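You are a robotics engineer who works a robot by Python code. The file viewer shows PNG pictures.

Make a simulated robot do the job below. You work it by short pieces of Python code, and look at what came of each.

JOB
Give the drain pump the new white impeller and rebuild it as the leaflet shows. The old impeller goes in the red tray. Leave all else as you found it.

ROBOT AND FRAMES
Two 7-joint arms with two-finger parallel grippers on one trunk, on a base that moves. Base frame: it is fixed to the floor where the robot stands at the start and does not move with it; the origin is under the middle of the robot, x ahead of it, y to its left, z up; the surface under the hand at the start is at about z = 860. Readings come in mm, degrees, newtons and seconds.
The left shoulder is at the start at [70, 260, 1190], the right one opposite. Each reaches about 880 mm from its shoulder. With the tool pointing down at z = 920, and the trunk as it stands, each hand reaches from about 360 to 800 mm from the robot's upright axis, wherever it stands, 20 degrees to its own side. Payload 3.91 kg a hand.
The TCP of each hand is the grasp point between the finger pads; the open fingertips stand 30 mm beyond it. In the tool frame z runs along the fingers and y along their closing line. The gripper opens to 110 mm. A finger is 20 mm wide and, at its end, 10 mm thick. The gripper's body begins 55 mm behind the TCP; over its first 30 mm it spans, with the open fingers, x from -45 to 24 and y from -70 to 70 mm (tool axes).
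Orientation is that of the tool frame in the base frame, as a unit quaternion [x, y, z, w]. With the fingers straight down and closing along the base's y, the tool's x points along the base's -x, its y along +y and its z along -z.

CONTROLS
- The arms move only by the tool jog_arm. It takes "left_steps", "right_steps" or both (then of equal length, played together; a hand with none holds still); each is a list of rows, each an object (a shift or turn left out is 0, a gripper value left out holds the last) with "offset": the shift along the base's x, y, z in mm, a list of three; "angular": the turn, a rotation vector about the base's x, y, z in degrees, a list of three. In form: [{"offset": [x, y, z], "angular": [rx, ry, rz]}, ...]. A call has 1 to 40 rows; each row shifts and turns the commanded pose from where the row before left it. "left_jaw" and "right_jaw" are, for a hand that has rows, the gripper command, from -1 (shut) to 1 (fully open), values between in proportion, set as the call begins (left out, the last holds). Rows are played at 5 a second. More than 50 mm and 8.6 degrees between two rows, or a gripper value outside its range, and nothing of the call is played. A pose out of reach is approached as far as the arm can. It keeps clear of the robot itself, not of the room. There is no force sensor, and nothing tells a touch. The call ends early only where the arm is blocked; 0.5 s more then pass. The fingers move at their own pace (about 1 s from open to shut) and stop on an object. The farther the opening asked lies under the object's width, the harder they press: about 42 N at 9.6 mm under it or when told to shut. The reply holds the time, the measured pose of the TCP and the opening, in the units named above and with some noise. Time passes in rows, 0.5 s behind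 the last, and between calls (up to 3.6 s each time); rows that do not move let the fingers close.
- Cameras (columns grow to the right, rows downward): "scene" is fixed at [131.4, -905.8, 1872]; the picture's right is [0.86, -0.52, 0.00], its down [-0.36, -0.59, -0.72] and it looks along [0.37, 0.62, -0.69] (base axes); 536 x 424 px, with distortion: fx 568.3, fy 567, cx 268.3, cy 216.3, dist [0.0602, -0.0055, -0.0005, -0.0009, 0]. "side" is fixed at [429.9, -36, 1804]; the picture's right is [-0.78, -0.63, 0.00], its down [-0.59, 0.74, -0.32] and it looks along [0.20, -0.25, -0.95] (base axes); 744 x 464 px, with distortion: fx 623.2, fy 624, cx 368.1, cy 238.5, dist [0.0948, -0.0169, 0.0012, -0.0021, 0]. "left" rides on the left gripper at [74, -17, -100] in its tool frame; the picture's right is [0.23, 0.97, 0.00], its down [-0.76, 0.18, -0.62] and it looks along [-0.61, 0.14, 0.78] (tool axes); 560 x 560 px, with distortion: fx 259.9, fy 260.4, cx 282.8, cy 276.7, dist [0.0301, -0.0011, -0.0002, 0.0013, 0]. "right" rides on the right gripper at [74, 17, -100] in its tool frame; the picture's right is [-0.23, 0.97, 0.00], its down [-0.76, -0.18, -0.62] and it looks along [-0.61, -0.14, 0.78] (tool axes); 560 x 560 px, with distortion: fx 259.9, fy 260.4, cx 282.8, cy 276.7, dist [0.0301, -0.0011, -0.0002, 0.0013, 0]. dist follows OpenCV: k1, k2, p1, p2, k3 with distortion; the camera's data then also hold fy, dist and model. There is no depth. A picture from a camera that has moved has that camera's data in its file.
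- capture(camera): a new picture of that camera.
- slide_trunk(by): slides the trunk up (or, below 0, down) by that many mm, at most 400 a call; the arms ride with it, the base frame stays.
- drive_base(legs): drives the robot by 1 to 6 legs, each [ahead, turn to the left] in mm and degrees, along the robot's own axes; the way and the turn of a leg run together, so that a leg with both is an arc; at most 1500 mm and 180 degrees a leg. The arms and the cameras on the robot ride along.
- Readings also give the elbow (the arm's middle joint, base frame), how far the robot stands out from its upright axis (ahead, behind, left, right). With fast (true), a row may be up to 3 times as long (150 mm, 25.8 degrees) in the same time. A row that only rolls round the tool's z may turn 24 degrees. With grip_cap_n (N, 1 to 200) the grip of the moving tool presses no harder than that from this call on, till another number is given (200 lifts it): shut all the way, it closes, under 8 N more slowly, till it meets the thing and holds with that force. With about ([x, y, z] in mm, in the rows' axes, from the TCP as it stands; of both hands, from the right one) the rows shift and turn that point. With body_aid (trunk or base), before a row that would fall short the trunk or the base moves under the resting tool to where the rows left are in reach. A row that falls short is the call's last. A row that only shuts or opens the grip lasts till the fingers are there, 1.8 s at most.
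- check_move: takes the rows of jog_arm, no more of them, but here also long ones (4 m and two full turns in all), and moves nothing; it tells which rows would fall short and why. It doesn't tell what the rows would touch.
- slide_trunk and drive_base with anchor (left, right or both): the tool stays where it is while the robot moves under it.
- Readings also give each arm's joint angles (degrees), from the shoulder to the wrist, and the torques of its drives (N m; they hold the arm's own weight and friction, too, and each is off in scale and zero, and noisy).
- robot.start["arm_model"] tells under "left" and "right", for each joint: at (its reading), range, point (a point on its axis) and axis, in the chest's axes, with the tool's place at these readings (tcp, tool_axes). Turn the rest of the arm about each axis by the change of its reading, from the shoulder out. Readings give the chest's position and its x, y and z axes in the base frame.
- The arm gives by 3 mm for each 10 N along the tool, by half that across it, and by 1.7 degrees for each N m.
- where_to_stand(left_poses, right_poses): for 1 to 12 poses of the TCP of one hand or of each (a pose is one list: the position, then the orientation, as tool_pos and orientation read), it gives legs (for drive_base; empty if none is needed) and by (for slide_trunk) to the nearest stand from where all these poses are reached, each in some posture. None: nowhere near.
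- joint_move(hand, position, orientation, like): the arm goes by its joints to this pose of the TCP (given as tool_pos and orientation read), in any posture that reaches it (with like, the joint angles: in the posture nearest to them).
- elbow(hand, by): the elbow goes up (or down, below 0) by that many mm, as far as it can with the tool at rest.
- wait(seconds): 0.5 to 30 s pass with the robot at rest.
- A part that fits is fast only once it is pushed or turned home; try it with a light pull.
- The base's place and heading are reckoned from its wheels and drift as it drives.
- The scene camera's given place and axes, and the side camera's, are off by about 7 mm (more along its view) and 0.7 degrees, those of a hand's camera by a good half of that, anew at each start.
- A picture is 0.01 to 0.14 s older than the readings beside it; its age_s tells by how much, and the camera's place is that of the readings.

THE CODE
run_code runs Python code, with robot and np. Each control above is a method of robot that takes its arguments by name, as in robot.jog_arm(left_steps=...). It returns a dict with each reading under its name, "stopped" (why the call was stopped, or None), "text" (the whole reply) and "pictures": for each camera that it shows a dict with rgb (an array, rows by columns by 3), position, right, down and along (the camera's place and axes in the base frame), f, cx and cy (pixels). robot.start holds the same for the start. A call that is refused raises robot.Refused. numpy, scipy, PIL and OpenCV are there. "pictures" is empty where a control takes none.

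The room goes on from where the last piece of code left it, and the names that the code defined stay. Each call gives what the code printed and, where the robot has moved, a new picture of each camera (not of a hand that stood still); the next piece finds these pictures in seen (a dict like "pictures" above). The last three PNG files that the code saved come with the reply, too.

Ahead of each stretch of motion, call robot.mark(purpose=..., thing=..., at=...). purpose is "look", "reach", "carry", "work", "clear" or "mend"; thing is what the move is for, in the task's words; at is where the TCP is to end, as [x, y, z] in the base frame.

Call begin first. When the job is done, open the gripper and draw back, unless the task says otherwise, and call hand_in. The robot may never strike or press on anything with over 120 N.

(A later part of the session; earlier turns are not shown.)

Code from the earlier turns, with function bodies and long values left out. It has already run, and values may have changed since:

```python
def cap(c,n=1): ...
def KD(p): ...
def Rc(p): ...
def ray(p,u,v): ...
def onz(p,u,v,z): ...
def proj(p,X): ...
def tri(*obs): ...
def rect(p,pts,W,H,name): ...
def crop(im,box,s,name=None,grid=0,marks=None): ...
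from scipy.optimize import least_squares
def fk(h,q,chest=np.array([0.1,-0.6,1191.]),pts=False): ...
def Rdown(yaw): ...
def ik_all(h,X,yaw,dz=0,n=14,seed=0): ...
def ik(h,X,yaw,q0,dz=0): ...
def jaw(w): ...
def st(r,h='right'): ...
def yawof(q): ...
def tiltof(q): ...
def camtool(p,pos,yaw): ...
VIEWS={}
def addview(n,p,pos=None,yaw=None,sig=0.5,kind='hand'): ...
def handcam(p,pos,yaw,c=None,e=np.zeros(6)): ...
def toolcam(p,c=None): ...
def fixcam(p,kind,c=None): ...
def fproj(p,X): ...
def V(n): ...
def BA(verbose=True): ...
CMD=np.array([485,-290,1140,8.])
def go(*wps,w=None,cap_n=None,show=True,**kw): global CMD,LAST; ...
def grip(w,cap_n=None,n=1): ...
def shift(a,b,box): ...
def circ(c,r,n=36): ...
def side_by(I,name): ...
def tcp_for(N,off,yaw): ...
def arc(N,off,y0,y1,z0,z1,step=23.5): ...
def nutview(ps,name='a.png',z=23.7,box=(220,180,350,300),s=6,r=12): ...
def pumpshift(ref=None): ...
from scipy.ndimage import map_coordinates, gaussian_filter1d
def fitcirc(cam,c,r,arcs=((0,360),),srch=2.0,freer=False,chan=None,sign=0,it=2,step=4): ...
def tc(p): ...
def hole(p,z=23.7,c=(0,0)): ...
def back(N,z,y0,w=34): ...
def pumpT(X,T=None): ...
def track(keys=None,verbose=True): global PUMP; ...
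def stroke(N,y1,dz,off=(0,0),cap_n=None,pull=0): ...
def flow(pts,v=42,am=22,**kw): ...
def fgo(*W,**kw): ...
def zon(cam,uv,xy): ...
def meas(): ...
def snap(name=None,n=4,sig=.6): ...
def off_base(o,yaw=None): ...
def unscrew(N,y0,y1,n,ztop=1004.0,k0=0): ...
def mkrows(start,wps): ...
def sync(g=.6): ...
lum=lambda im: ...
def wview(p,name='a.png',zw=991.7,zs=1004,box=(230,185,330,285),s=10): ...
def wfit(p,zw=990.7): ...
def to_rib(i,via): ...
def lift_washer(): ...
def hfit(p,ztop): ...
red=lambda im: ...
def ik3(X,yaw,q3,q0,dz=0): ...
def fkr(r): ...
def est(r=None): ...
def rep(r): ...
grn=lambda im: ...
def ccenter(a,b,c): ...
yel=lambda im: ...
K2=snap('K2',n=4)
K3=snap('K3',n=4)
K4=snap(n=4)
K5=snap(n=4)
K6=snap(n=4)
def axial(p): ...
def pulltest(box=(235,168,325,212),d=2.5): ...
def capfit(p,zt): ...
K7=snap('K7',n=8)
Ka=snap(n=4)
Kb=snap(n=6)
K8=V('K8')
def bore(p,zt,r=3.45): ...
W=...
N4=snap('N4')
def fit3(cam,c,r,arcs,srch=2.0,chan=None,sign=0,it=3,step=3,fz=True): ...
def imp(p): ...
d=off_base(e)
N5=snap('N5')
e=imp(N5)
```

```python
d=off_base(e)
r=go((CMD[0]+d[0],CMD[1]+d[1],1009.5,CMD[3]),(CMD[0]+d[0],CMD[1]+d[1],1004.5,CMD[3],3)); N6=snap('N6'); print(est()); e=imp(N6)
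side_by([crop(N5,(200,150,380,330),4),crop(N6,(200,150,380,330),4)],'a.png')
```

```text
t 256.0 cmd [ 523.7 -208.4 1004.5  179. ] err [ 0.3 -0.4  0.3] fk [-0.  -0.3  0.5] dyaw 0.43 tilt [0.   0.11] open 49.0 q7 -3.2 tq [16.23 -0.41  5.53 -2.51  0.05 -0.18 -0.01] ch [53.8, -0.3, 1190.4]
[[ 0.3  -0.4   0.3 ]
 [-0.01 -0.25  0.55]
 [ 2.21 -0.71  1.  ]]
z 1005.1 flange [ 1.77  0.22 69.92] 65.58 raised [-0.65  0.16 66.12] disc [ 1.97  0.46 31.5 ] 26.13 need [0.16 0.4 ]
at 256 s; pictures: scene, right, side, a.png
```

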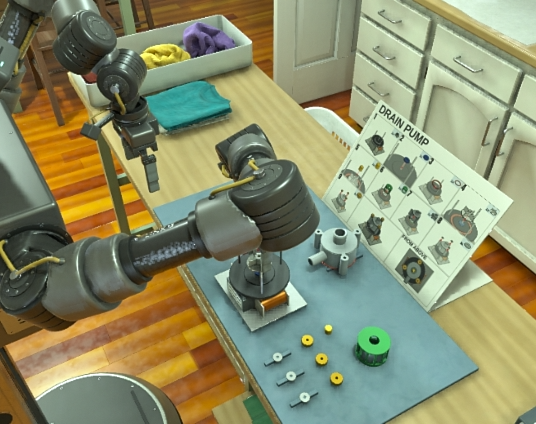

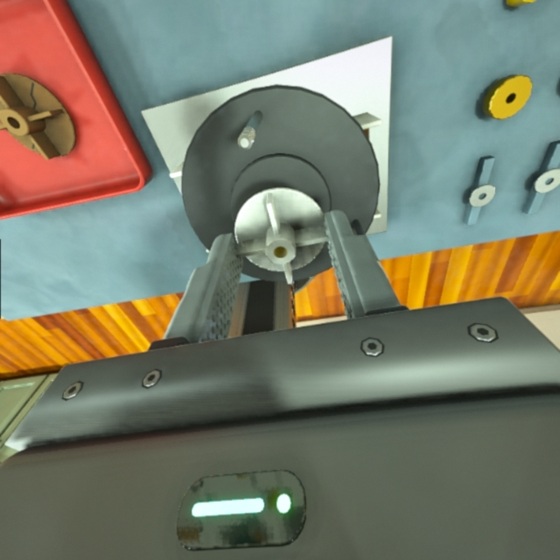

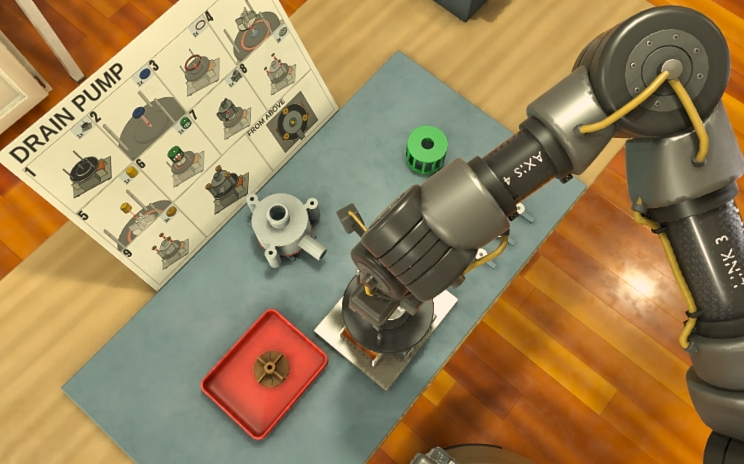

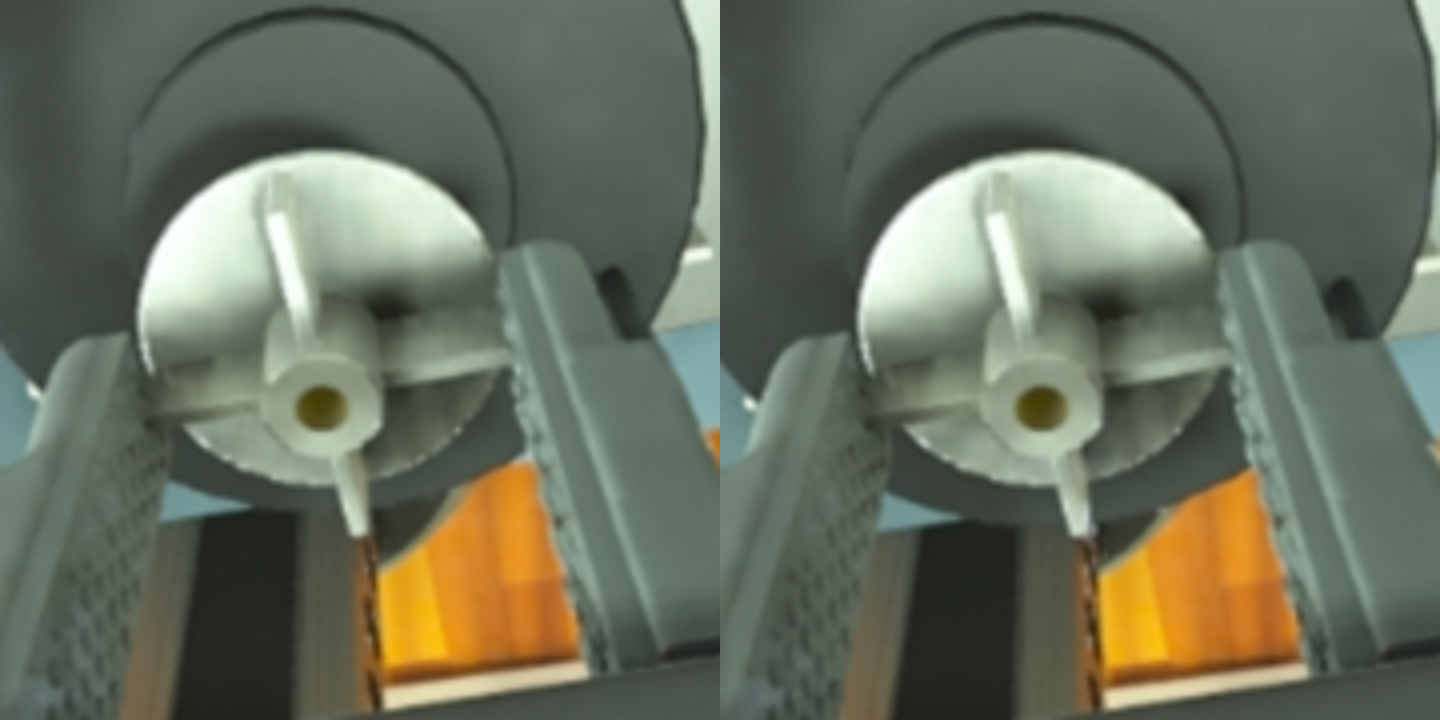

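```python
robot.mark(purpose='carry',thing='new white impeller',at=[523.7,-208.6,977.5])
d=off_base((0,.25))
r=go((CMD[0]+d[0],CMD[1]+d[1],982,CMD[3],8),(CMD[0]+d[0],CMD[1]+d[1],977,CMD[3],3)); N7=snap('N7'); print(est()); e=imp(N7)
side_by([crop(N7,(200,150,380,330),4,grid=20),crop(V('I3'),(200,150,380,330),4,grid=20)],'a.png')
```

```text
t 257.3 cmd [ 523.7 -208.6  977.   179. ] err [-0.9  0.9  1.4] fk [-0.9 -0.3  1.4] dyaw 0.54 tilt [0.23 0.11] open 49.0 q7 -3.2 tq [13.79 -0.65  4.54 -0.95 -0.3   0.13 -0.01] ch [52.3, -0.2, 1189.9]
[[-0.9   0.9   1.4 ]
 [-0.89 -0.26  1.43]
 [ 1.31  0.49  2.  ]]
z 978.6 flange [ 2.03  0.09 43.41] 65.5 raised [-0.4  -0.07 39.61] disc [ 1.86  0.39 31.5 ] 26.09 need [0.53 0.28]
at 257 s; pictures: scene, right, side, a.png
```

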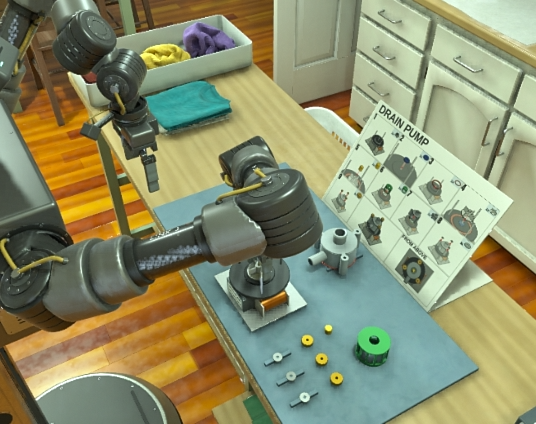

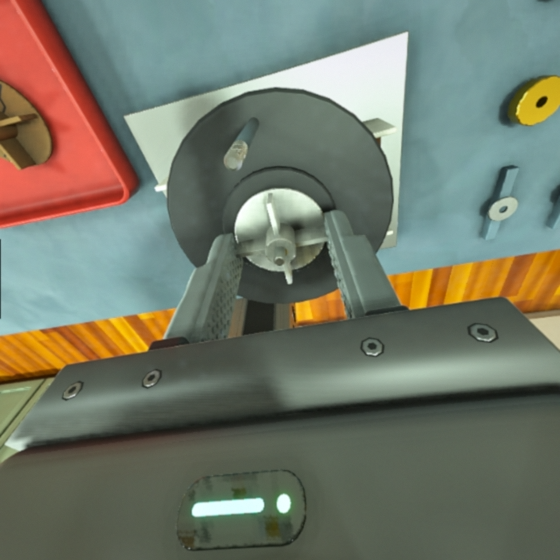

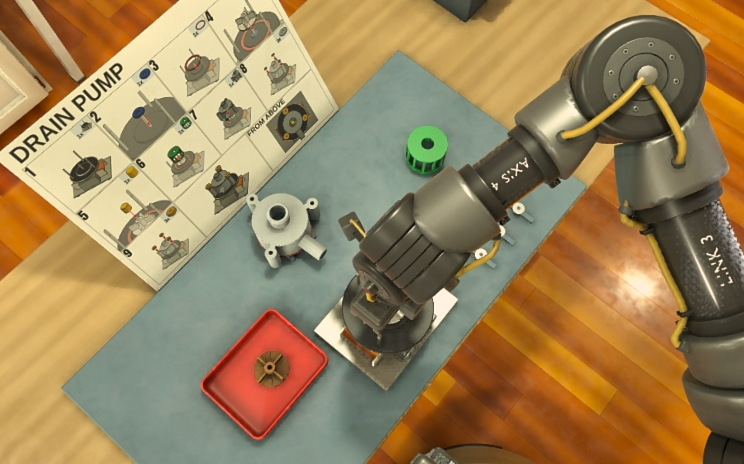

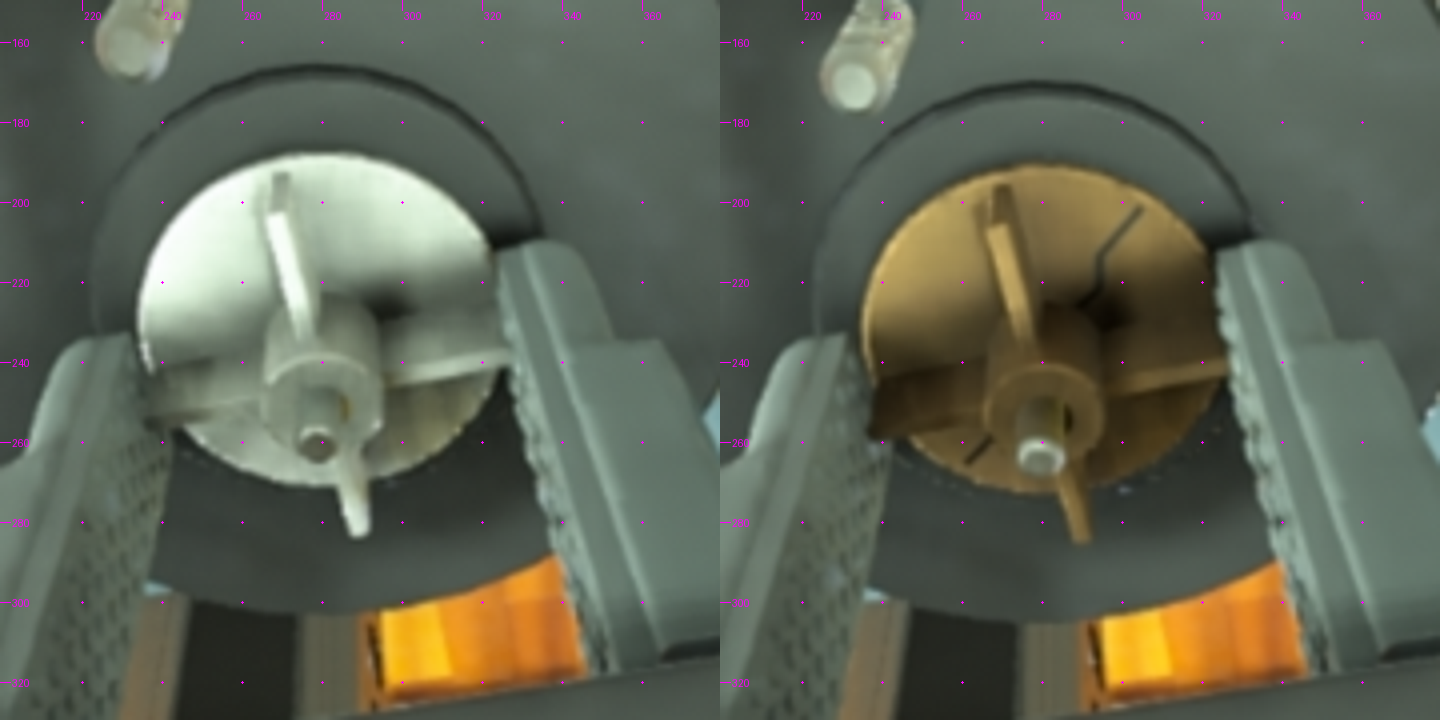

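```python
robot.mark(purpose='clear',thing='new white impeller',at=[524,-208,1040])
go((CMD[0],CMD[1],978.3,CMD[3]),w=60,cap_n=200)
N8=snap('N8',3)
W=flow([(524,-209,1020,179),(530,-222,1046,179)],v=42,am=8.3)
go(*W[:-1],show=False)
robot.mark(purpose='reach',thing='yellow cap',at=[596.5,-372.3,903.6])
W=flow([(555,-285,1046,179.5),(590,-360,990,180),(597,-373,945,180),(597,-373,922,180)],v=42,am=8.3)
r=go(*W,w=36)
K9=snap('K9'); print(est(),K9['tcp'],VIEWS['Kb']['pos'])
print(capfit(K9,886.5),capfit(V('Kb')|{'tcp':VIEWS['Kb']['pos']},886.5))
side_by([crop(K9,(200,150,380,330),4,grid=20),crop(V('Kb'),(200,150,380,330),4,grid=20)],'a.png')
```

```text
t 258.0 cmd [ 523.7 -208.6  978.3  179. ] err [-0.7 -0.7 -0.2] fk [-1.8 -1.3 -0.4] dyaw 0.54 tilt [0.23 0.11] open 60.1 q7 -3.1 tq [16.76 -0.77  5.95 -1.81  0.01 -0.03 -0.02] ch [52.6, -0.3, 1189.7]
t 260.9 cmd [ 597. -373.  922.  180.] err [-1.9  1.4 -0.5] fk [-1.9  1.9  0.1] dyaw 0.57 tilt [0.11 0.23] open 36.1 q7 -39.2 tq [17.52 -2.67  5.73 -0.92  0.14 -0.12  0.12] ch [53.6, 0.5, 1192.3]
Traceback (most recent call last):
  File "code95", line 9, in <module>
    K9=snap('K9'); print(est(),K9['tcp'],VIEWS['Kb']['pos'])
                                         ~~~~~^^^^^^
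KeyError: 'Kb'
at 261 s; pictures: scene, right, side
```

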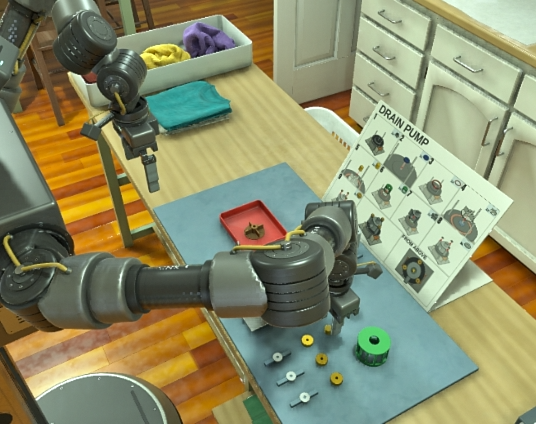

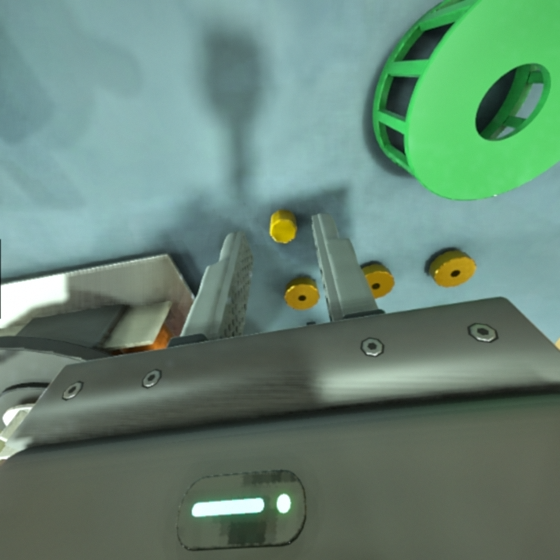

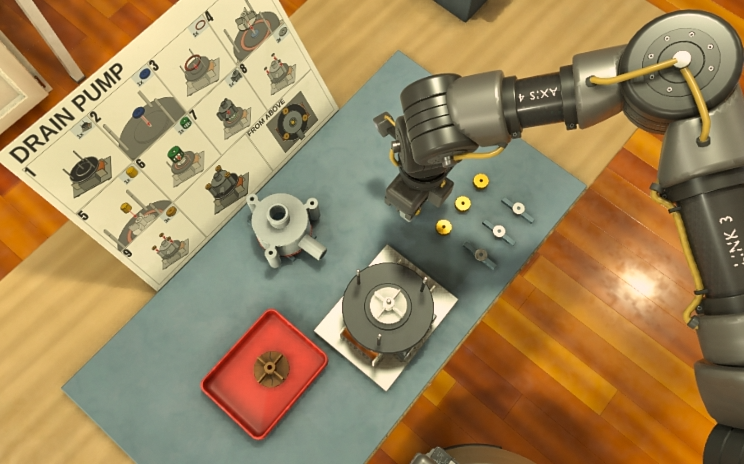

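```python
print(K9['tcp'],Kb['tcp'],capfit(K9,886.5),capfit(Kb,886.5))
print([ (k,VIEWS[k]['pos'].round(1),round(VIEWS[k]['yaw'],1)) for k in VIEWS if k[0]=='K'])
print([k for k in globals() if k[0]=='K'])
side_by([crop(K9,(230,180,330,280),7,grid=20),crop(Kb,(230,180,330,280),7,grid=20)],'a.png')
Sx=cap('side',3); crop(Sx,(330,240,460,370),7,'b.png')
```

```text
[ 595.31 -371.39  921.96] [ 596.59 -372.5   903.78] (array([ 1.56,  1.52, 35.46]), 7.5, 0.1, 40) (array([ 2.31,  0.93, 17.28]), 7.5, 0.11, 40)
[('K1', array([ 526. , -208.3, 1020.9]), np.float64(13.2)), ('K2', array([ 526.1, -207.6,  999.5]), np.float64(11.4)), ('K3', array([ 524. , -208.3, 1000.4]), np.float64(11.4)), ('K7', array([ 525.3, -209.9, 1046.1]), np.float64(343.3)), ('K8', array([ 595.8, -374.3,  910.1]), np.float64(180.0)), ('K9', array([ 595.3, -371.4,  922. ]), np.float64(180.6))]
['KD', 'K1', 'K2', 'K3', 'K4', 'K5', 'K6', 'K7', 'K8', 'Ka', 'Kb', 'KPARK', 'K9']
at 261 s; pictures: a.png, b.png
```

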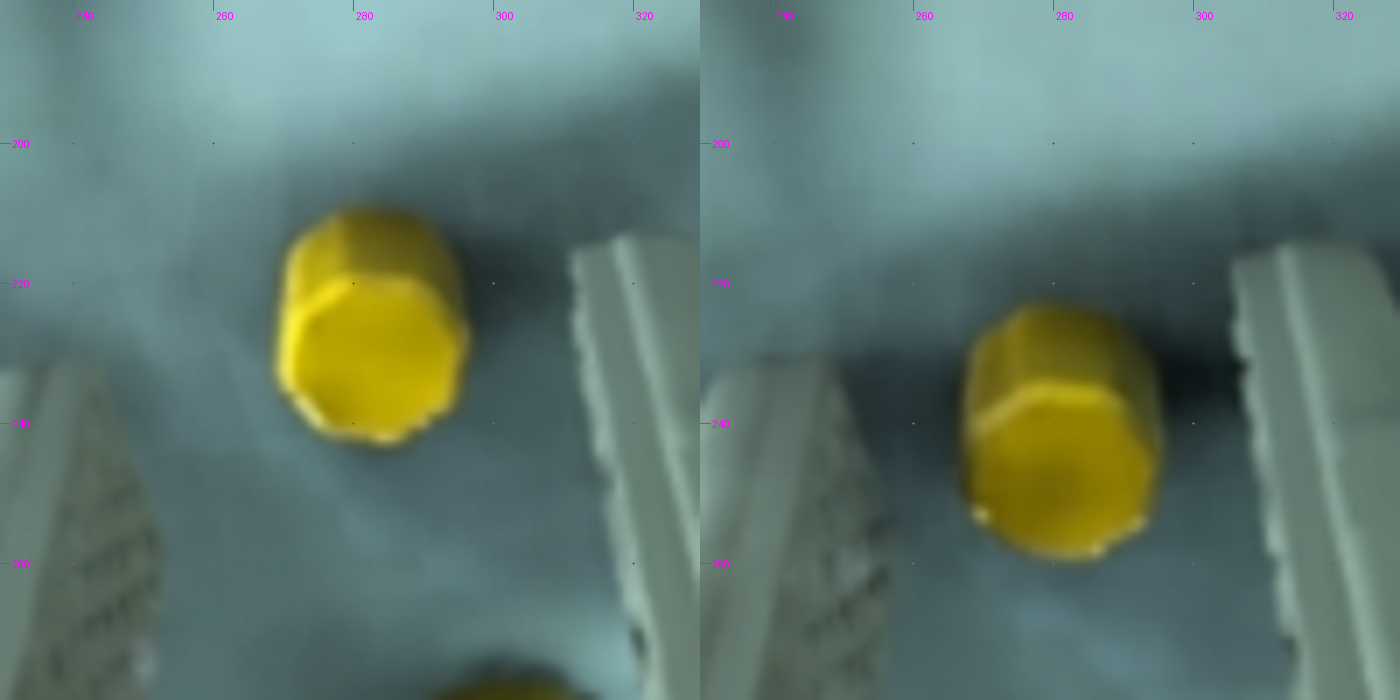

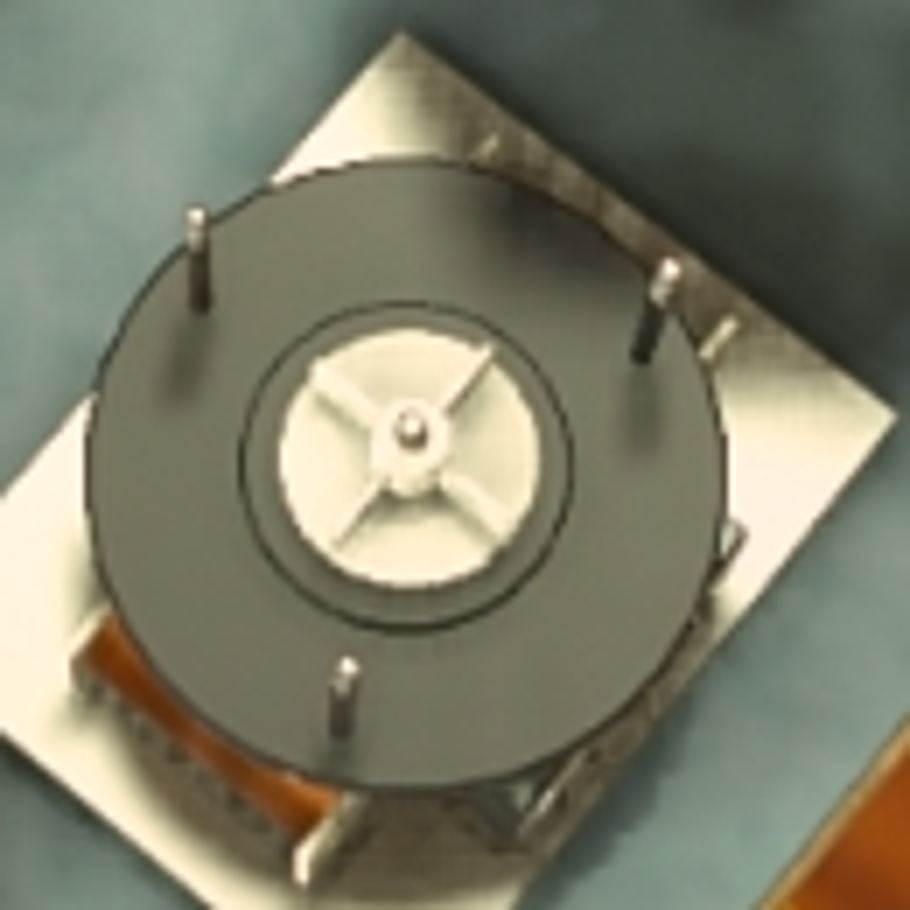

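```python
for n in ['K1','K2','K3','K4','K5','K6','K7','K8','Ka','Kb']:
    p=globals()[n]; print(n,p['tcp'].round(1),round(p['yaw'],1), fitcirc(tc(p),[0,0,19.5],7.5,((100,260),),srch=2.5,it=3,chan=yel,sign=-1))
side_by([crop(p,(220,160,340,300),3) for p in (K2,K3,K4,K5)],'a.png')
side_by([crop(p,(220,160,340,300),3) for p in (K6,K7,K8,Ka)],'b.png')
Sx=cap('side',8); side_by([crop(Sx,(80,160,200,280),6),crop(Sx,(120,200,220,290),7)],'c.png')
print(list(VIEWS))
```

```text
K1 [ 526.  -208.3 1020.9] 13.2 (array([ 1.01, -0.07, 19.5 ]), 7.5, 0.28, 40)
K2 [ 526.1 -207.6  999.5] 11.4 (array([ 1.41, -0.15, 19.5 ]), 7.5, 0.11, 40)
K3 [ 524.  -208.3 1000.4] 11.4 (array([-0.48,  0.37, 19.5 ]), 7.5, 0.21, 40)
K4 [ 523.8 -208.4 1000.3] 11.4 (array([-0.44,  0.28, 19.5 ]), 7.5, 0.19, 40)
K5 [ 524.6 -208.8 1000.8] 31.1 (array([-0.55,  0.63, 19.5 ]), 7.5, 0.15, 40)
K6 [ 524.7 -207.7 1002. ] 343.3 (array([ 0.22,  0.44, 19.5 ]), 7.5, 0.18, 40)
K7 [ 525.3 -209.9 1046.1] 343.3 (array([ 0.41,  0.6 , 19.5 ]), 7.5, 0.18, 40)
Traceback (most recent call last):
  File "code97", line 2, in <module>
    p=globals()[n]; print(n,p['tcp'].round(1),round(p['yaw'],1), fitcirc(tc(p),[0,0,19.5],7.5,((100,260),),srch=2.5,it=3,chan=yel,sign=-1))
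                            ~^^^^^^^
KeyError: 'tcp'
at 261 s; pictures: none, as the robot has not moved
```

```python
side_by([crop(p,(220,160,340,300),3) for p in (K2,K3,K4,K5)],'a.png')
side_by([crop(p,(220,160,340,300),3) for p in (K6,K7,K8,Ka)],'b.png')
Sx=cap('side',8); side_by([crop(Sx,(80,160,200,280),6),crop(Sx,(120,200,220,290),7)],'c.png')
print(list(VIEWS))
```

```text
['S', 'C', 'R0', 'R1', 'R2', 'R3', 'R4', 'R5', 'R6', 'R7', 'R8', 'R9', 'R10', 'R11', 'R12', 'R13', 'R14', 'H0', 'H1', 'H2', 'H3', 'H4', 'G1', 'G2', 'G3', 'G4', 'G5', 'K1', 'K2', 'K3', 'K7', 'K8', 'I1', 'I2', 'I3', 'I4', 'I5', 'I6', 'T0', 'T1', 'T2', 'N1', 'N2', 'N3', 'N4', 'N5', 'N6', 'N7', 'N8', 'K9']
at 261 s; pictures: a.png, b.png, c.png
```

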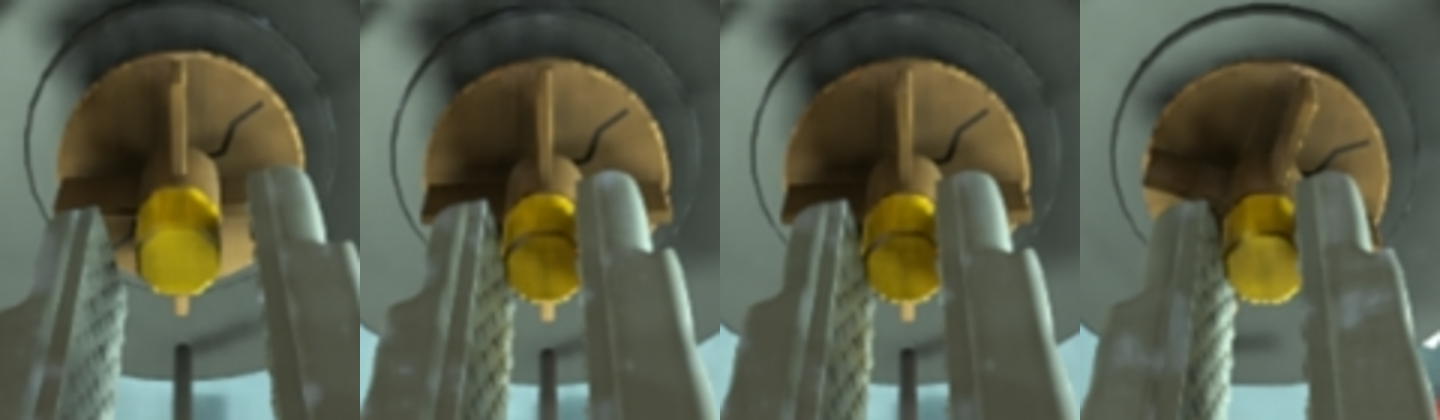

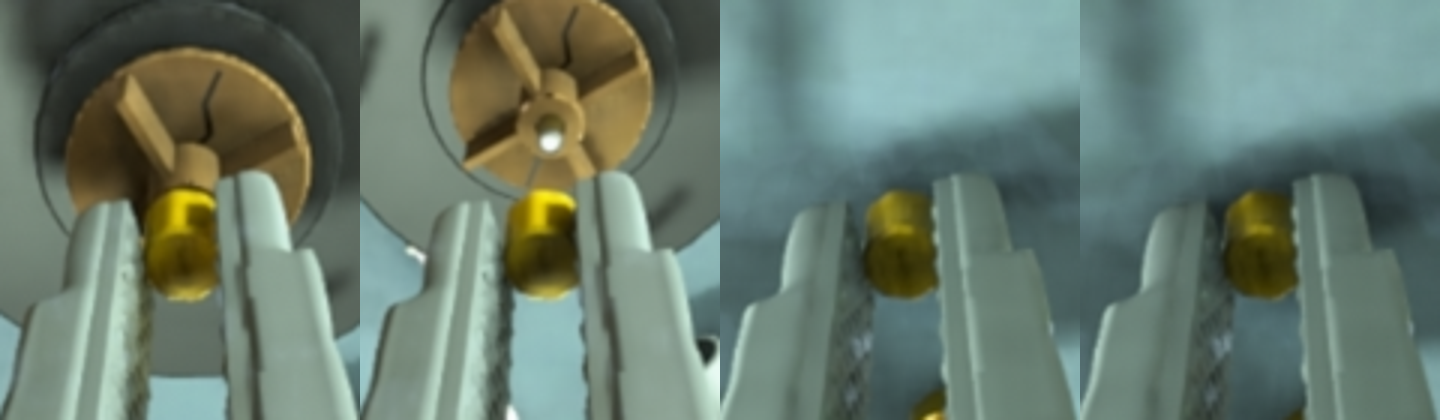

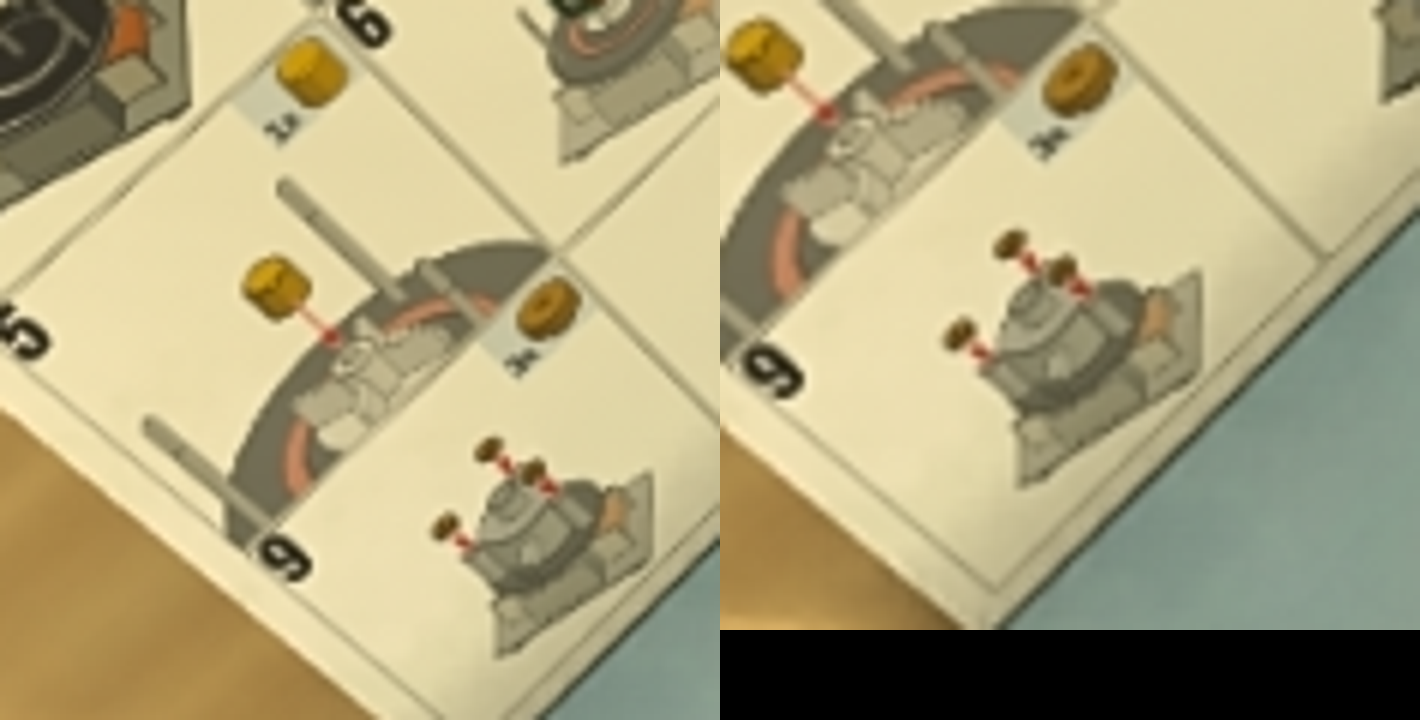

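```python
d=off_base((-0.5,1.4))
r=go((CMD[0]+d[0],CMD[1]+d[1],903.4,180,25)); Kc=snap('Kc'); print(est(),Kc['tcp'])
def cf(p,z=19.5): return fitcirc(tc(p),[0,0,z],7.5,((100,260),),srch=2.5,it=3,chan=yel,sign=-1)
print(cf(Kc),cf(Kb),cf(Ka))
```

```text
t 261.8 cmd [ 596.5 -374.4  903.4  180. ] err [-1.3  0.  -1. ] fk [-1.5  1.4 -0.3] dyaw 0.57 tilt [0.11 0.23] open 36.1 q7 -39.7 tq [17.21 -2.22  6.13 -0.99  0.04 -0.12  0.05] ch [53.6, 0.2, 1192.3]
[[-1.3   0.   -1.  ]
 [-1.46  1.37 -0.29]
 [-0.7   1.6  -0.4 ]] [ 595.35 -373.41  902.84]
(array([-0.12, -0.73, 19.5 ]), 7.5, 0.1, 40) (array([ 0.81,  0.57, 19.5 ]), 7.5, 0.1, 40) (array([ 0.74,  0.65, 19.5 ]), 7.5, 0.17, 40)
at 262 s; pictures: scene, right, side
```

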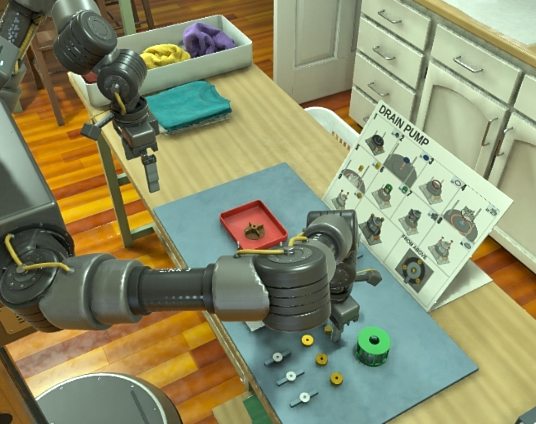

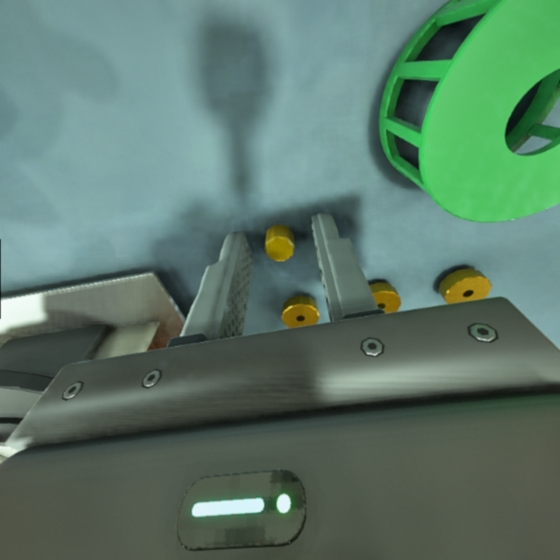

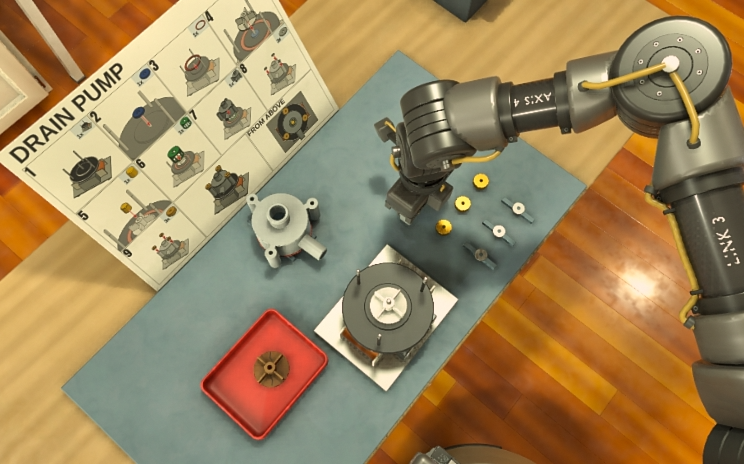

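```python
d=off_base((0,-1.1))
r=go((CMD[0]+d[0],CMD[1]+d[1],CMD[2]+.6,180),w=0,cap_n=25); Kd=snap('Kd'); print(est(),Kd['tcp']); print(cf(Kd))
side_by([crop(p,(230,180,330,280),5) for p in (Kd,Ka,K7)],'a.png')
```

```text
t 263.0 cmd [ 596.5 -373.3  904.   180. ] err [-1.6 -0.9 -1.1] fk [-1.9  0.3 -0.7] dyaw -0.00 tilt [0.11 0.11] open 14.8 q7 -39.3 tq [16.85 -2.81  6.29 -1.78  0.1  -0.09  0.03] ch [53.7, 0.3, 1192.2]
[[-1.6  -0.9  -1.1 ]
 [-1.92  0.25 -0.71]
 [-1.4  -0.3  -0.9 ]] [ 594.86 -373.62  903.1 ]
(array([ 1.4 ,  0.39, 19.5 ]), 7.5, 0.17, 40)
at 263 s; pictures: scene, right, side, a.png
```

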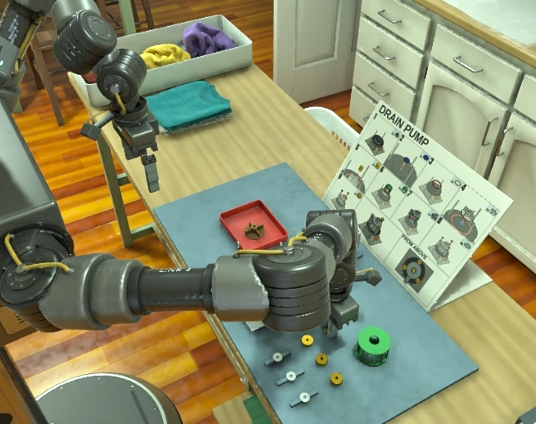

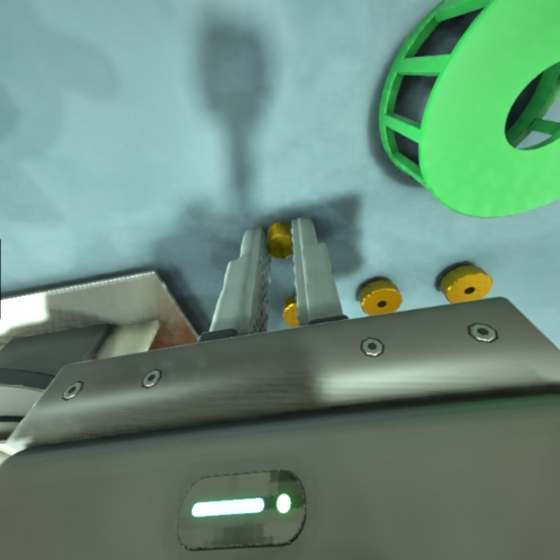

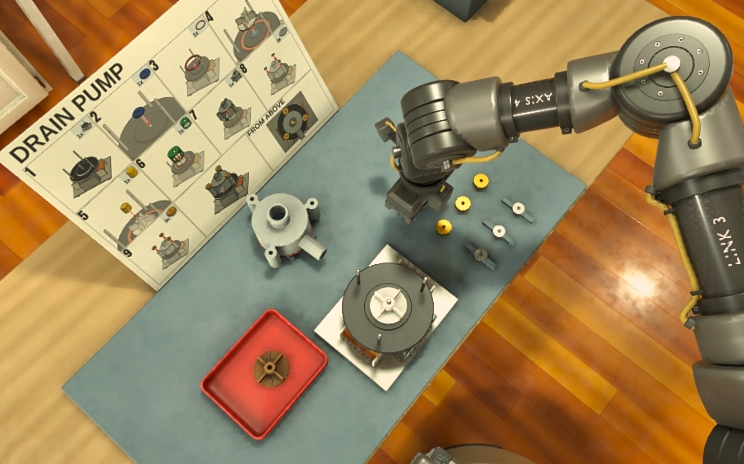

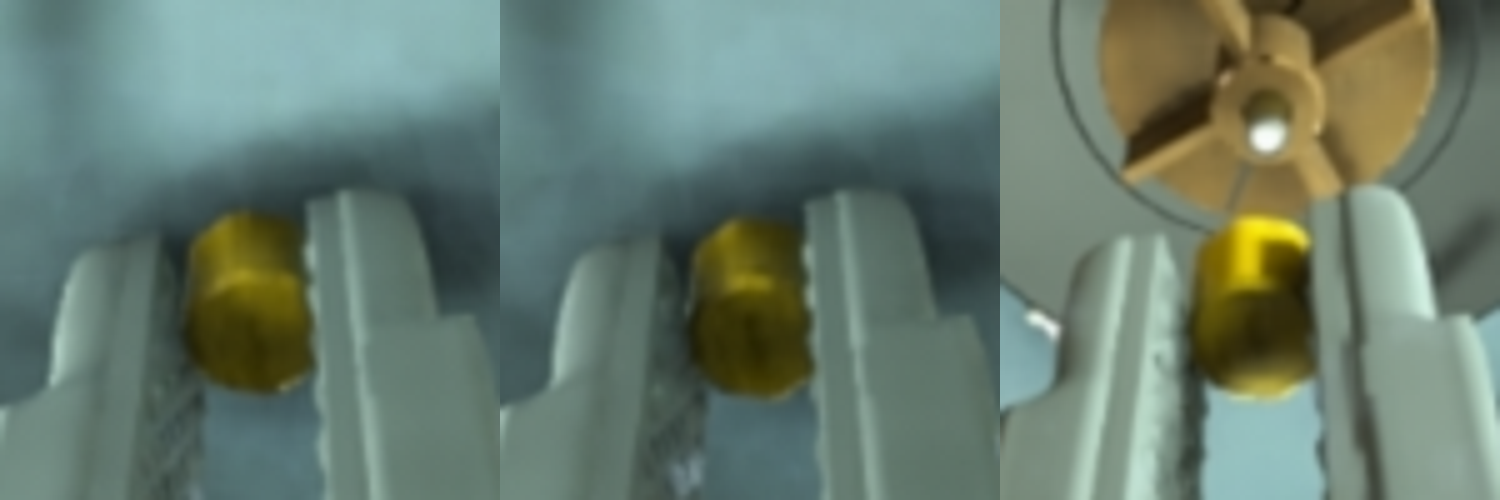

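```python
robot.mark(purpose='carry',thing='yellow cap',at=[526,-208.5,1028])
P=np.array([525.4,-208.1])-off_base((1.6,.3),340)
W=flow([(595,-371,945,184),(580,-335,1020,225),(548,-262,1052,290),(P[0]+1,P[1]-3,1048,334),(*P,1028,340)],v=42,am=22)
r=fgo(*W); Ke=snap('Ke'); print(est(),Ke['tcp'],cf(Ke))
side_by([crop(p,(220,140,340,280),6,grid=20) for p in (Ke,K7)],'a.png')
```

```text
t 265.7 cmd [ 526.8 -208.9 1028.   340. ] err [-0.2  0.1  0.3] fk [-1.1  2.7 -0.3] dyaw 0.30 tilt [-0.15 -0.21] open 14.5 q7 -163.7 tq [15.55 -0.57  5.66 -2.33 -0.05 -0.1   0.04] ch [52.7, 1.6, 1190.5]
[[-0.2   0.1   0.3 ]
 [-1.05  2.69 -0.28]
 [ 2.42  0.62  1.  ]] [ 527.19 -207.77 1028.34] (array([ 0.96, -0.17, 19.5 ]), 7.5, 0.31, 40)
at 266 s; pictures: scene, right, side, a.png
```

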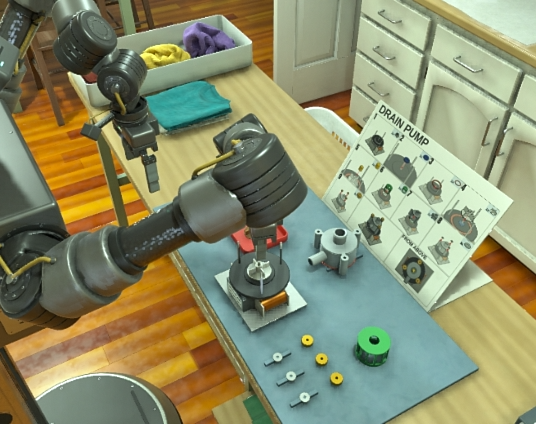

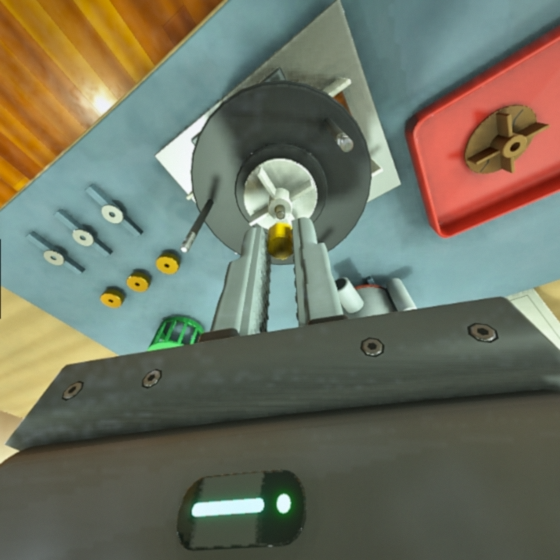

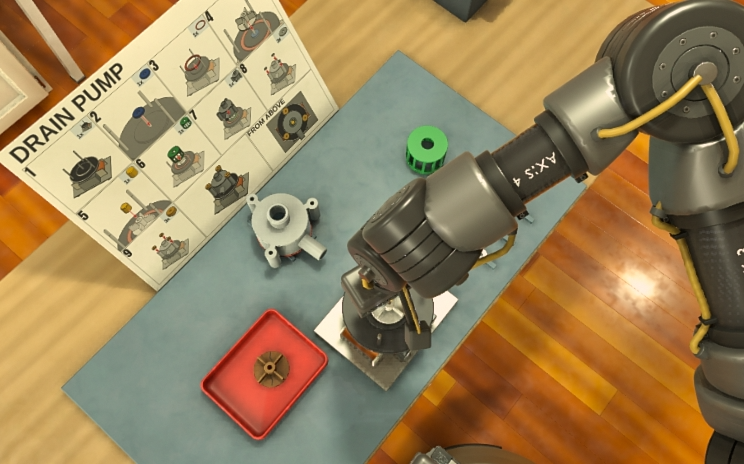

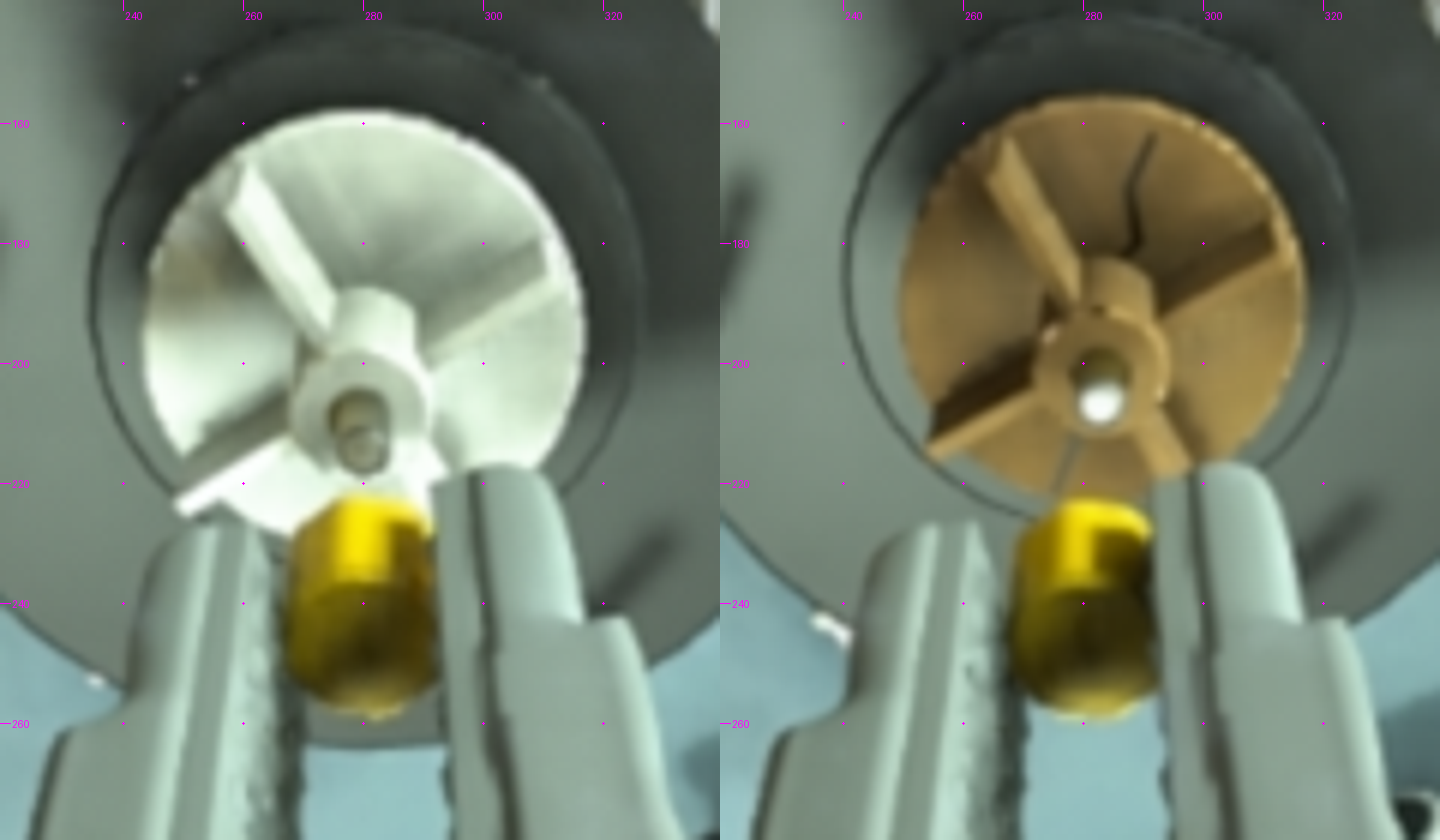

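```python
def ax(p):
    t=tc(p); z=p['tcp'][2]
    d=fitcirc(t,[0,0,z-947],26,((-80,80),),srch=3.5,freer=True,it=3)
    f=fitcirc(t,[0,0,z-935.2],65.7,((-80,80),),srch=3.5,freer=True,it=3)
    return d,f
for n,p in [('K3',K3),('K4',K4),('K5',K5),('K6',K6),('K7',K7),('Ke',Ke)]:
    print(n,p['tcp'].round(1),ax(p),cf(p)[0])
print(onz(tc(Ke),280.3,214.3,Ke['tcp'][2]-974.3),onz(tc(K7),283,206.5,K7['tcp'][2]-974.3))
# cap outline along its middle column
for p in (K3,K6,K7,Ka,Kd,Ke):
    im=p['rgb'].astype(float); y=(im[...,0]+im[...,1])/2-im[...,2]; y=y/(im.sum(2)/3+10)
    col=y[212:268,278:283].mean(1); row=y[238:246,260:300].mean(0)
    def edges(c,o):
        th=(np.percentile(c,90)+np.percentile(c,8))/2; i=np.where(c>th)[0]; a,b=i[0],i[-1]
        return (o+a-(c[a]-th)/(c[a]-c[a-1])).round(2),(o+b+(c[b]-th)/(c[b]-c[b+1])).round(2)
    try: print(edges(col,212),edges(row,260))
    except Exception as ex: print('x',edges(row,260))
```

```text
K3 [ 524.  -208.3 1000.4] ((array([-0.56,  0.65, 53.38]), 25.64, 0.09, 40), (array([-1.16,  0.29, 65.18]), 65.58, 0.1, 40)) [-0.48  0.37 19.5 ]
K4 [ 523.8 -208.4 1000.3] ((array([-0.47,  0.71, 53.35]), 25.59, 0.08, 40), (array([-1.1 ,  0.3 , 65.15]), 65.54, 0.11, 40)) [-0.44  0.28 19.5 ]
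K5 [ 524.6 -208.8 1000.8] ((array([-1.15,  0.52, 53.8 ]), 25.86, 0.13, 40), (array([-1.45,  0.05, 65.6 ]), 65.81, 0.11, 40)) [-0.55  0.63 19.5 ]
K6 [ 524.7 -207.7 1002. ] ((array([ 0.32,  1.19, 54.99]), 26.0, 0.09, 40), (array([-0.19,  0.85, 66.79]), 65.61, 0.11, 40)) [ 0.22  0.44 19.5 ]
K7 [ 525.3 -209.9 1046.1] ((array([ 0.32,  1.89, 99.11]), 26.1, 0.07, 40), (array([  0.07,   1.5 , 110.91]), 65.65, 0.11, 40)) [ 0.41  0.6  19.5 ]
Ke [ 527.2 -207.8 1028.3] ((array([ 3.76,  0.27, 81.34]), 25.89, 0.06, 40), (array([ 2.62,  0.47, 93.14]), 65.82, 0.12, 40)) [ 0.96 -0.17 19.5 ]
[ 3.42  0.6  54.04] [ 0.6   1.74 71.81]
(np.float64(223.61), np.float64(259.42)) (np.float64(267.26), np.float64(291.35))
(np.float64(220.59), np.float64(257.58)) (np.float64(267.6), np.float64(291.31))
(np.float64(220.95), np.float64(257.2)) (np.float64(268.19), np.float64(290.46))
(np.float64(223.61), np.float64(258.25)) (np.float64(268.9), np.float64(290.23))
(np.float64(222.42), np.float64(257.39)) (np.float64(267.58), np.float64(290.7))
(np.float64(222.81), np.float64(251.71)) (np.float64(267.29), np.float64(291.35))
at 266 s; pictures: none, as the robot has not moved
```

```python
d=off_base((2.0,0.1))
r=go((CMD[0]+d[0],CMD[1]+d[1],1009,340,10)); Kf=snap('Kf'); print(est(),Kf['tcp'],ax(Kf))
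side_by([crop(p,(220,140,340,280),6,grid=20) for p in (Kf,K6)],'a.png')
```

```text
t 266.4 cmd [ 525.  -208.1 1009.   340. ] err [ 0.6 -2.1 -1.2] fk [-0.4 -1.4 -1.9] dyaw 0.19 tilt [-0.38 -0.17] open 14.5 q7 -163.1 tq [15.77 -1.72  5.58 -2.4  -0.01 -0.11  0.08] ch [54.3, -0.9, 1190.3]
[[ 0.6  -2.1  -1.2 ]
 [-0.37 -1.44 -1.95]
 [ 1.02 -0.68 -0.6 ]] [ 525.42 -209.51 1007.75] ((array([ 2.22,  1.89, 60.75]), 25.73, 0.04, 40), (array([ 1.17,  2.13, 72.55]), 65.22, 0.12, 40))
at 266 s; pictures: scene, right, side, a.png
```

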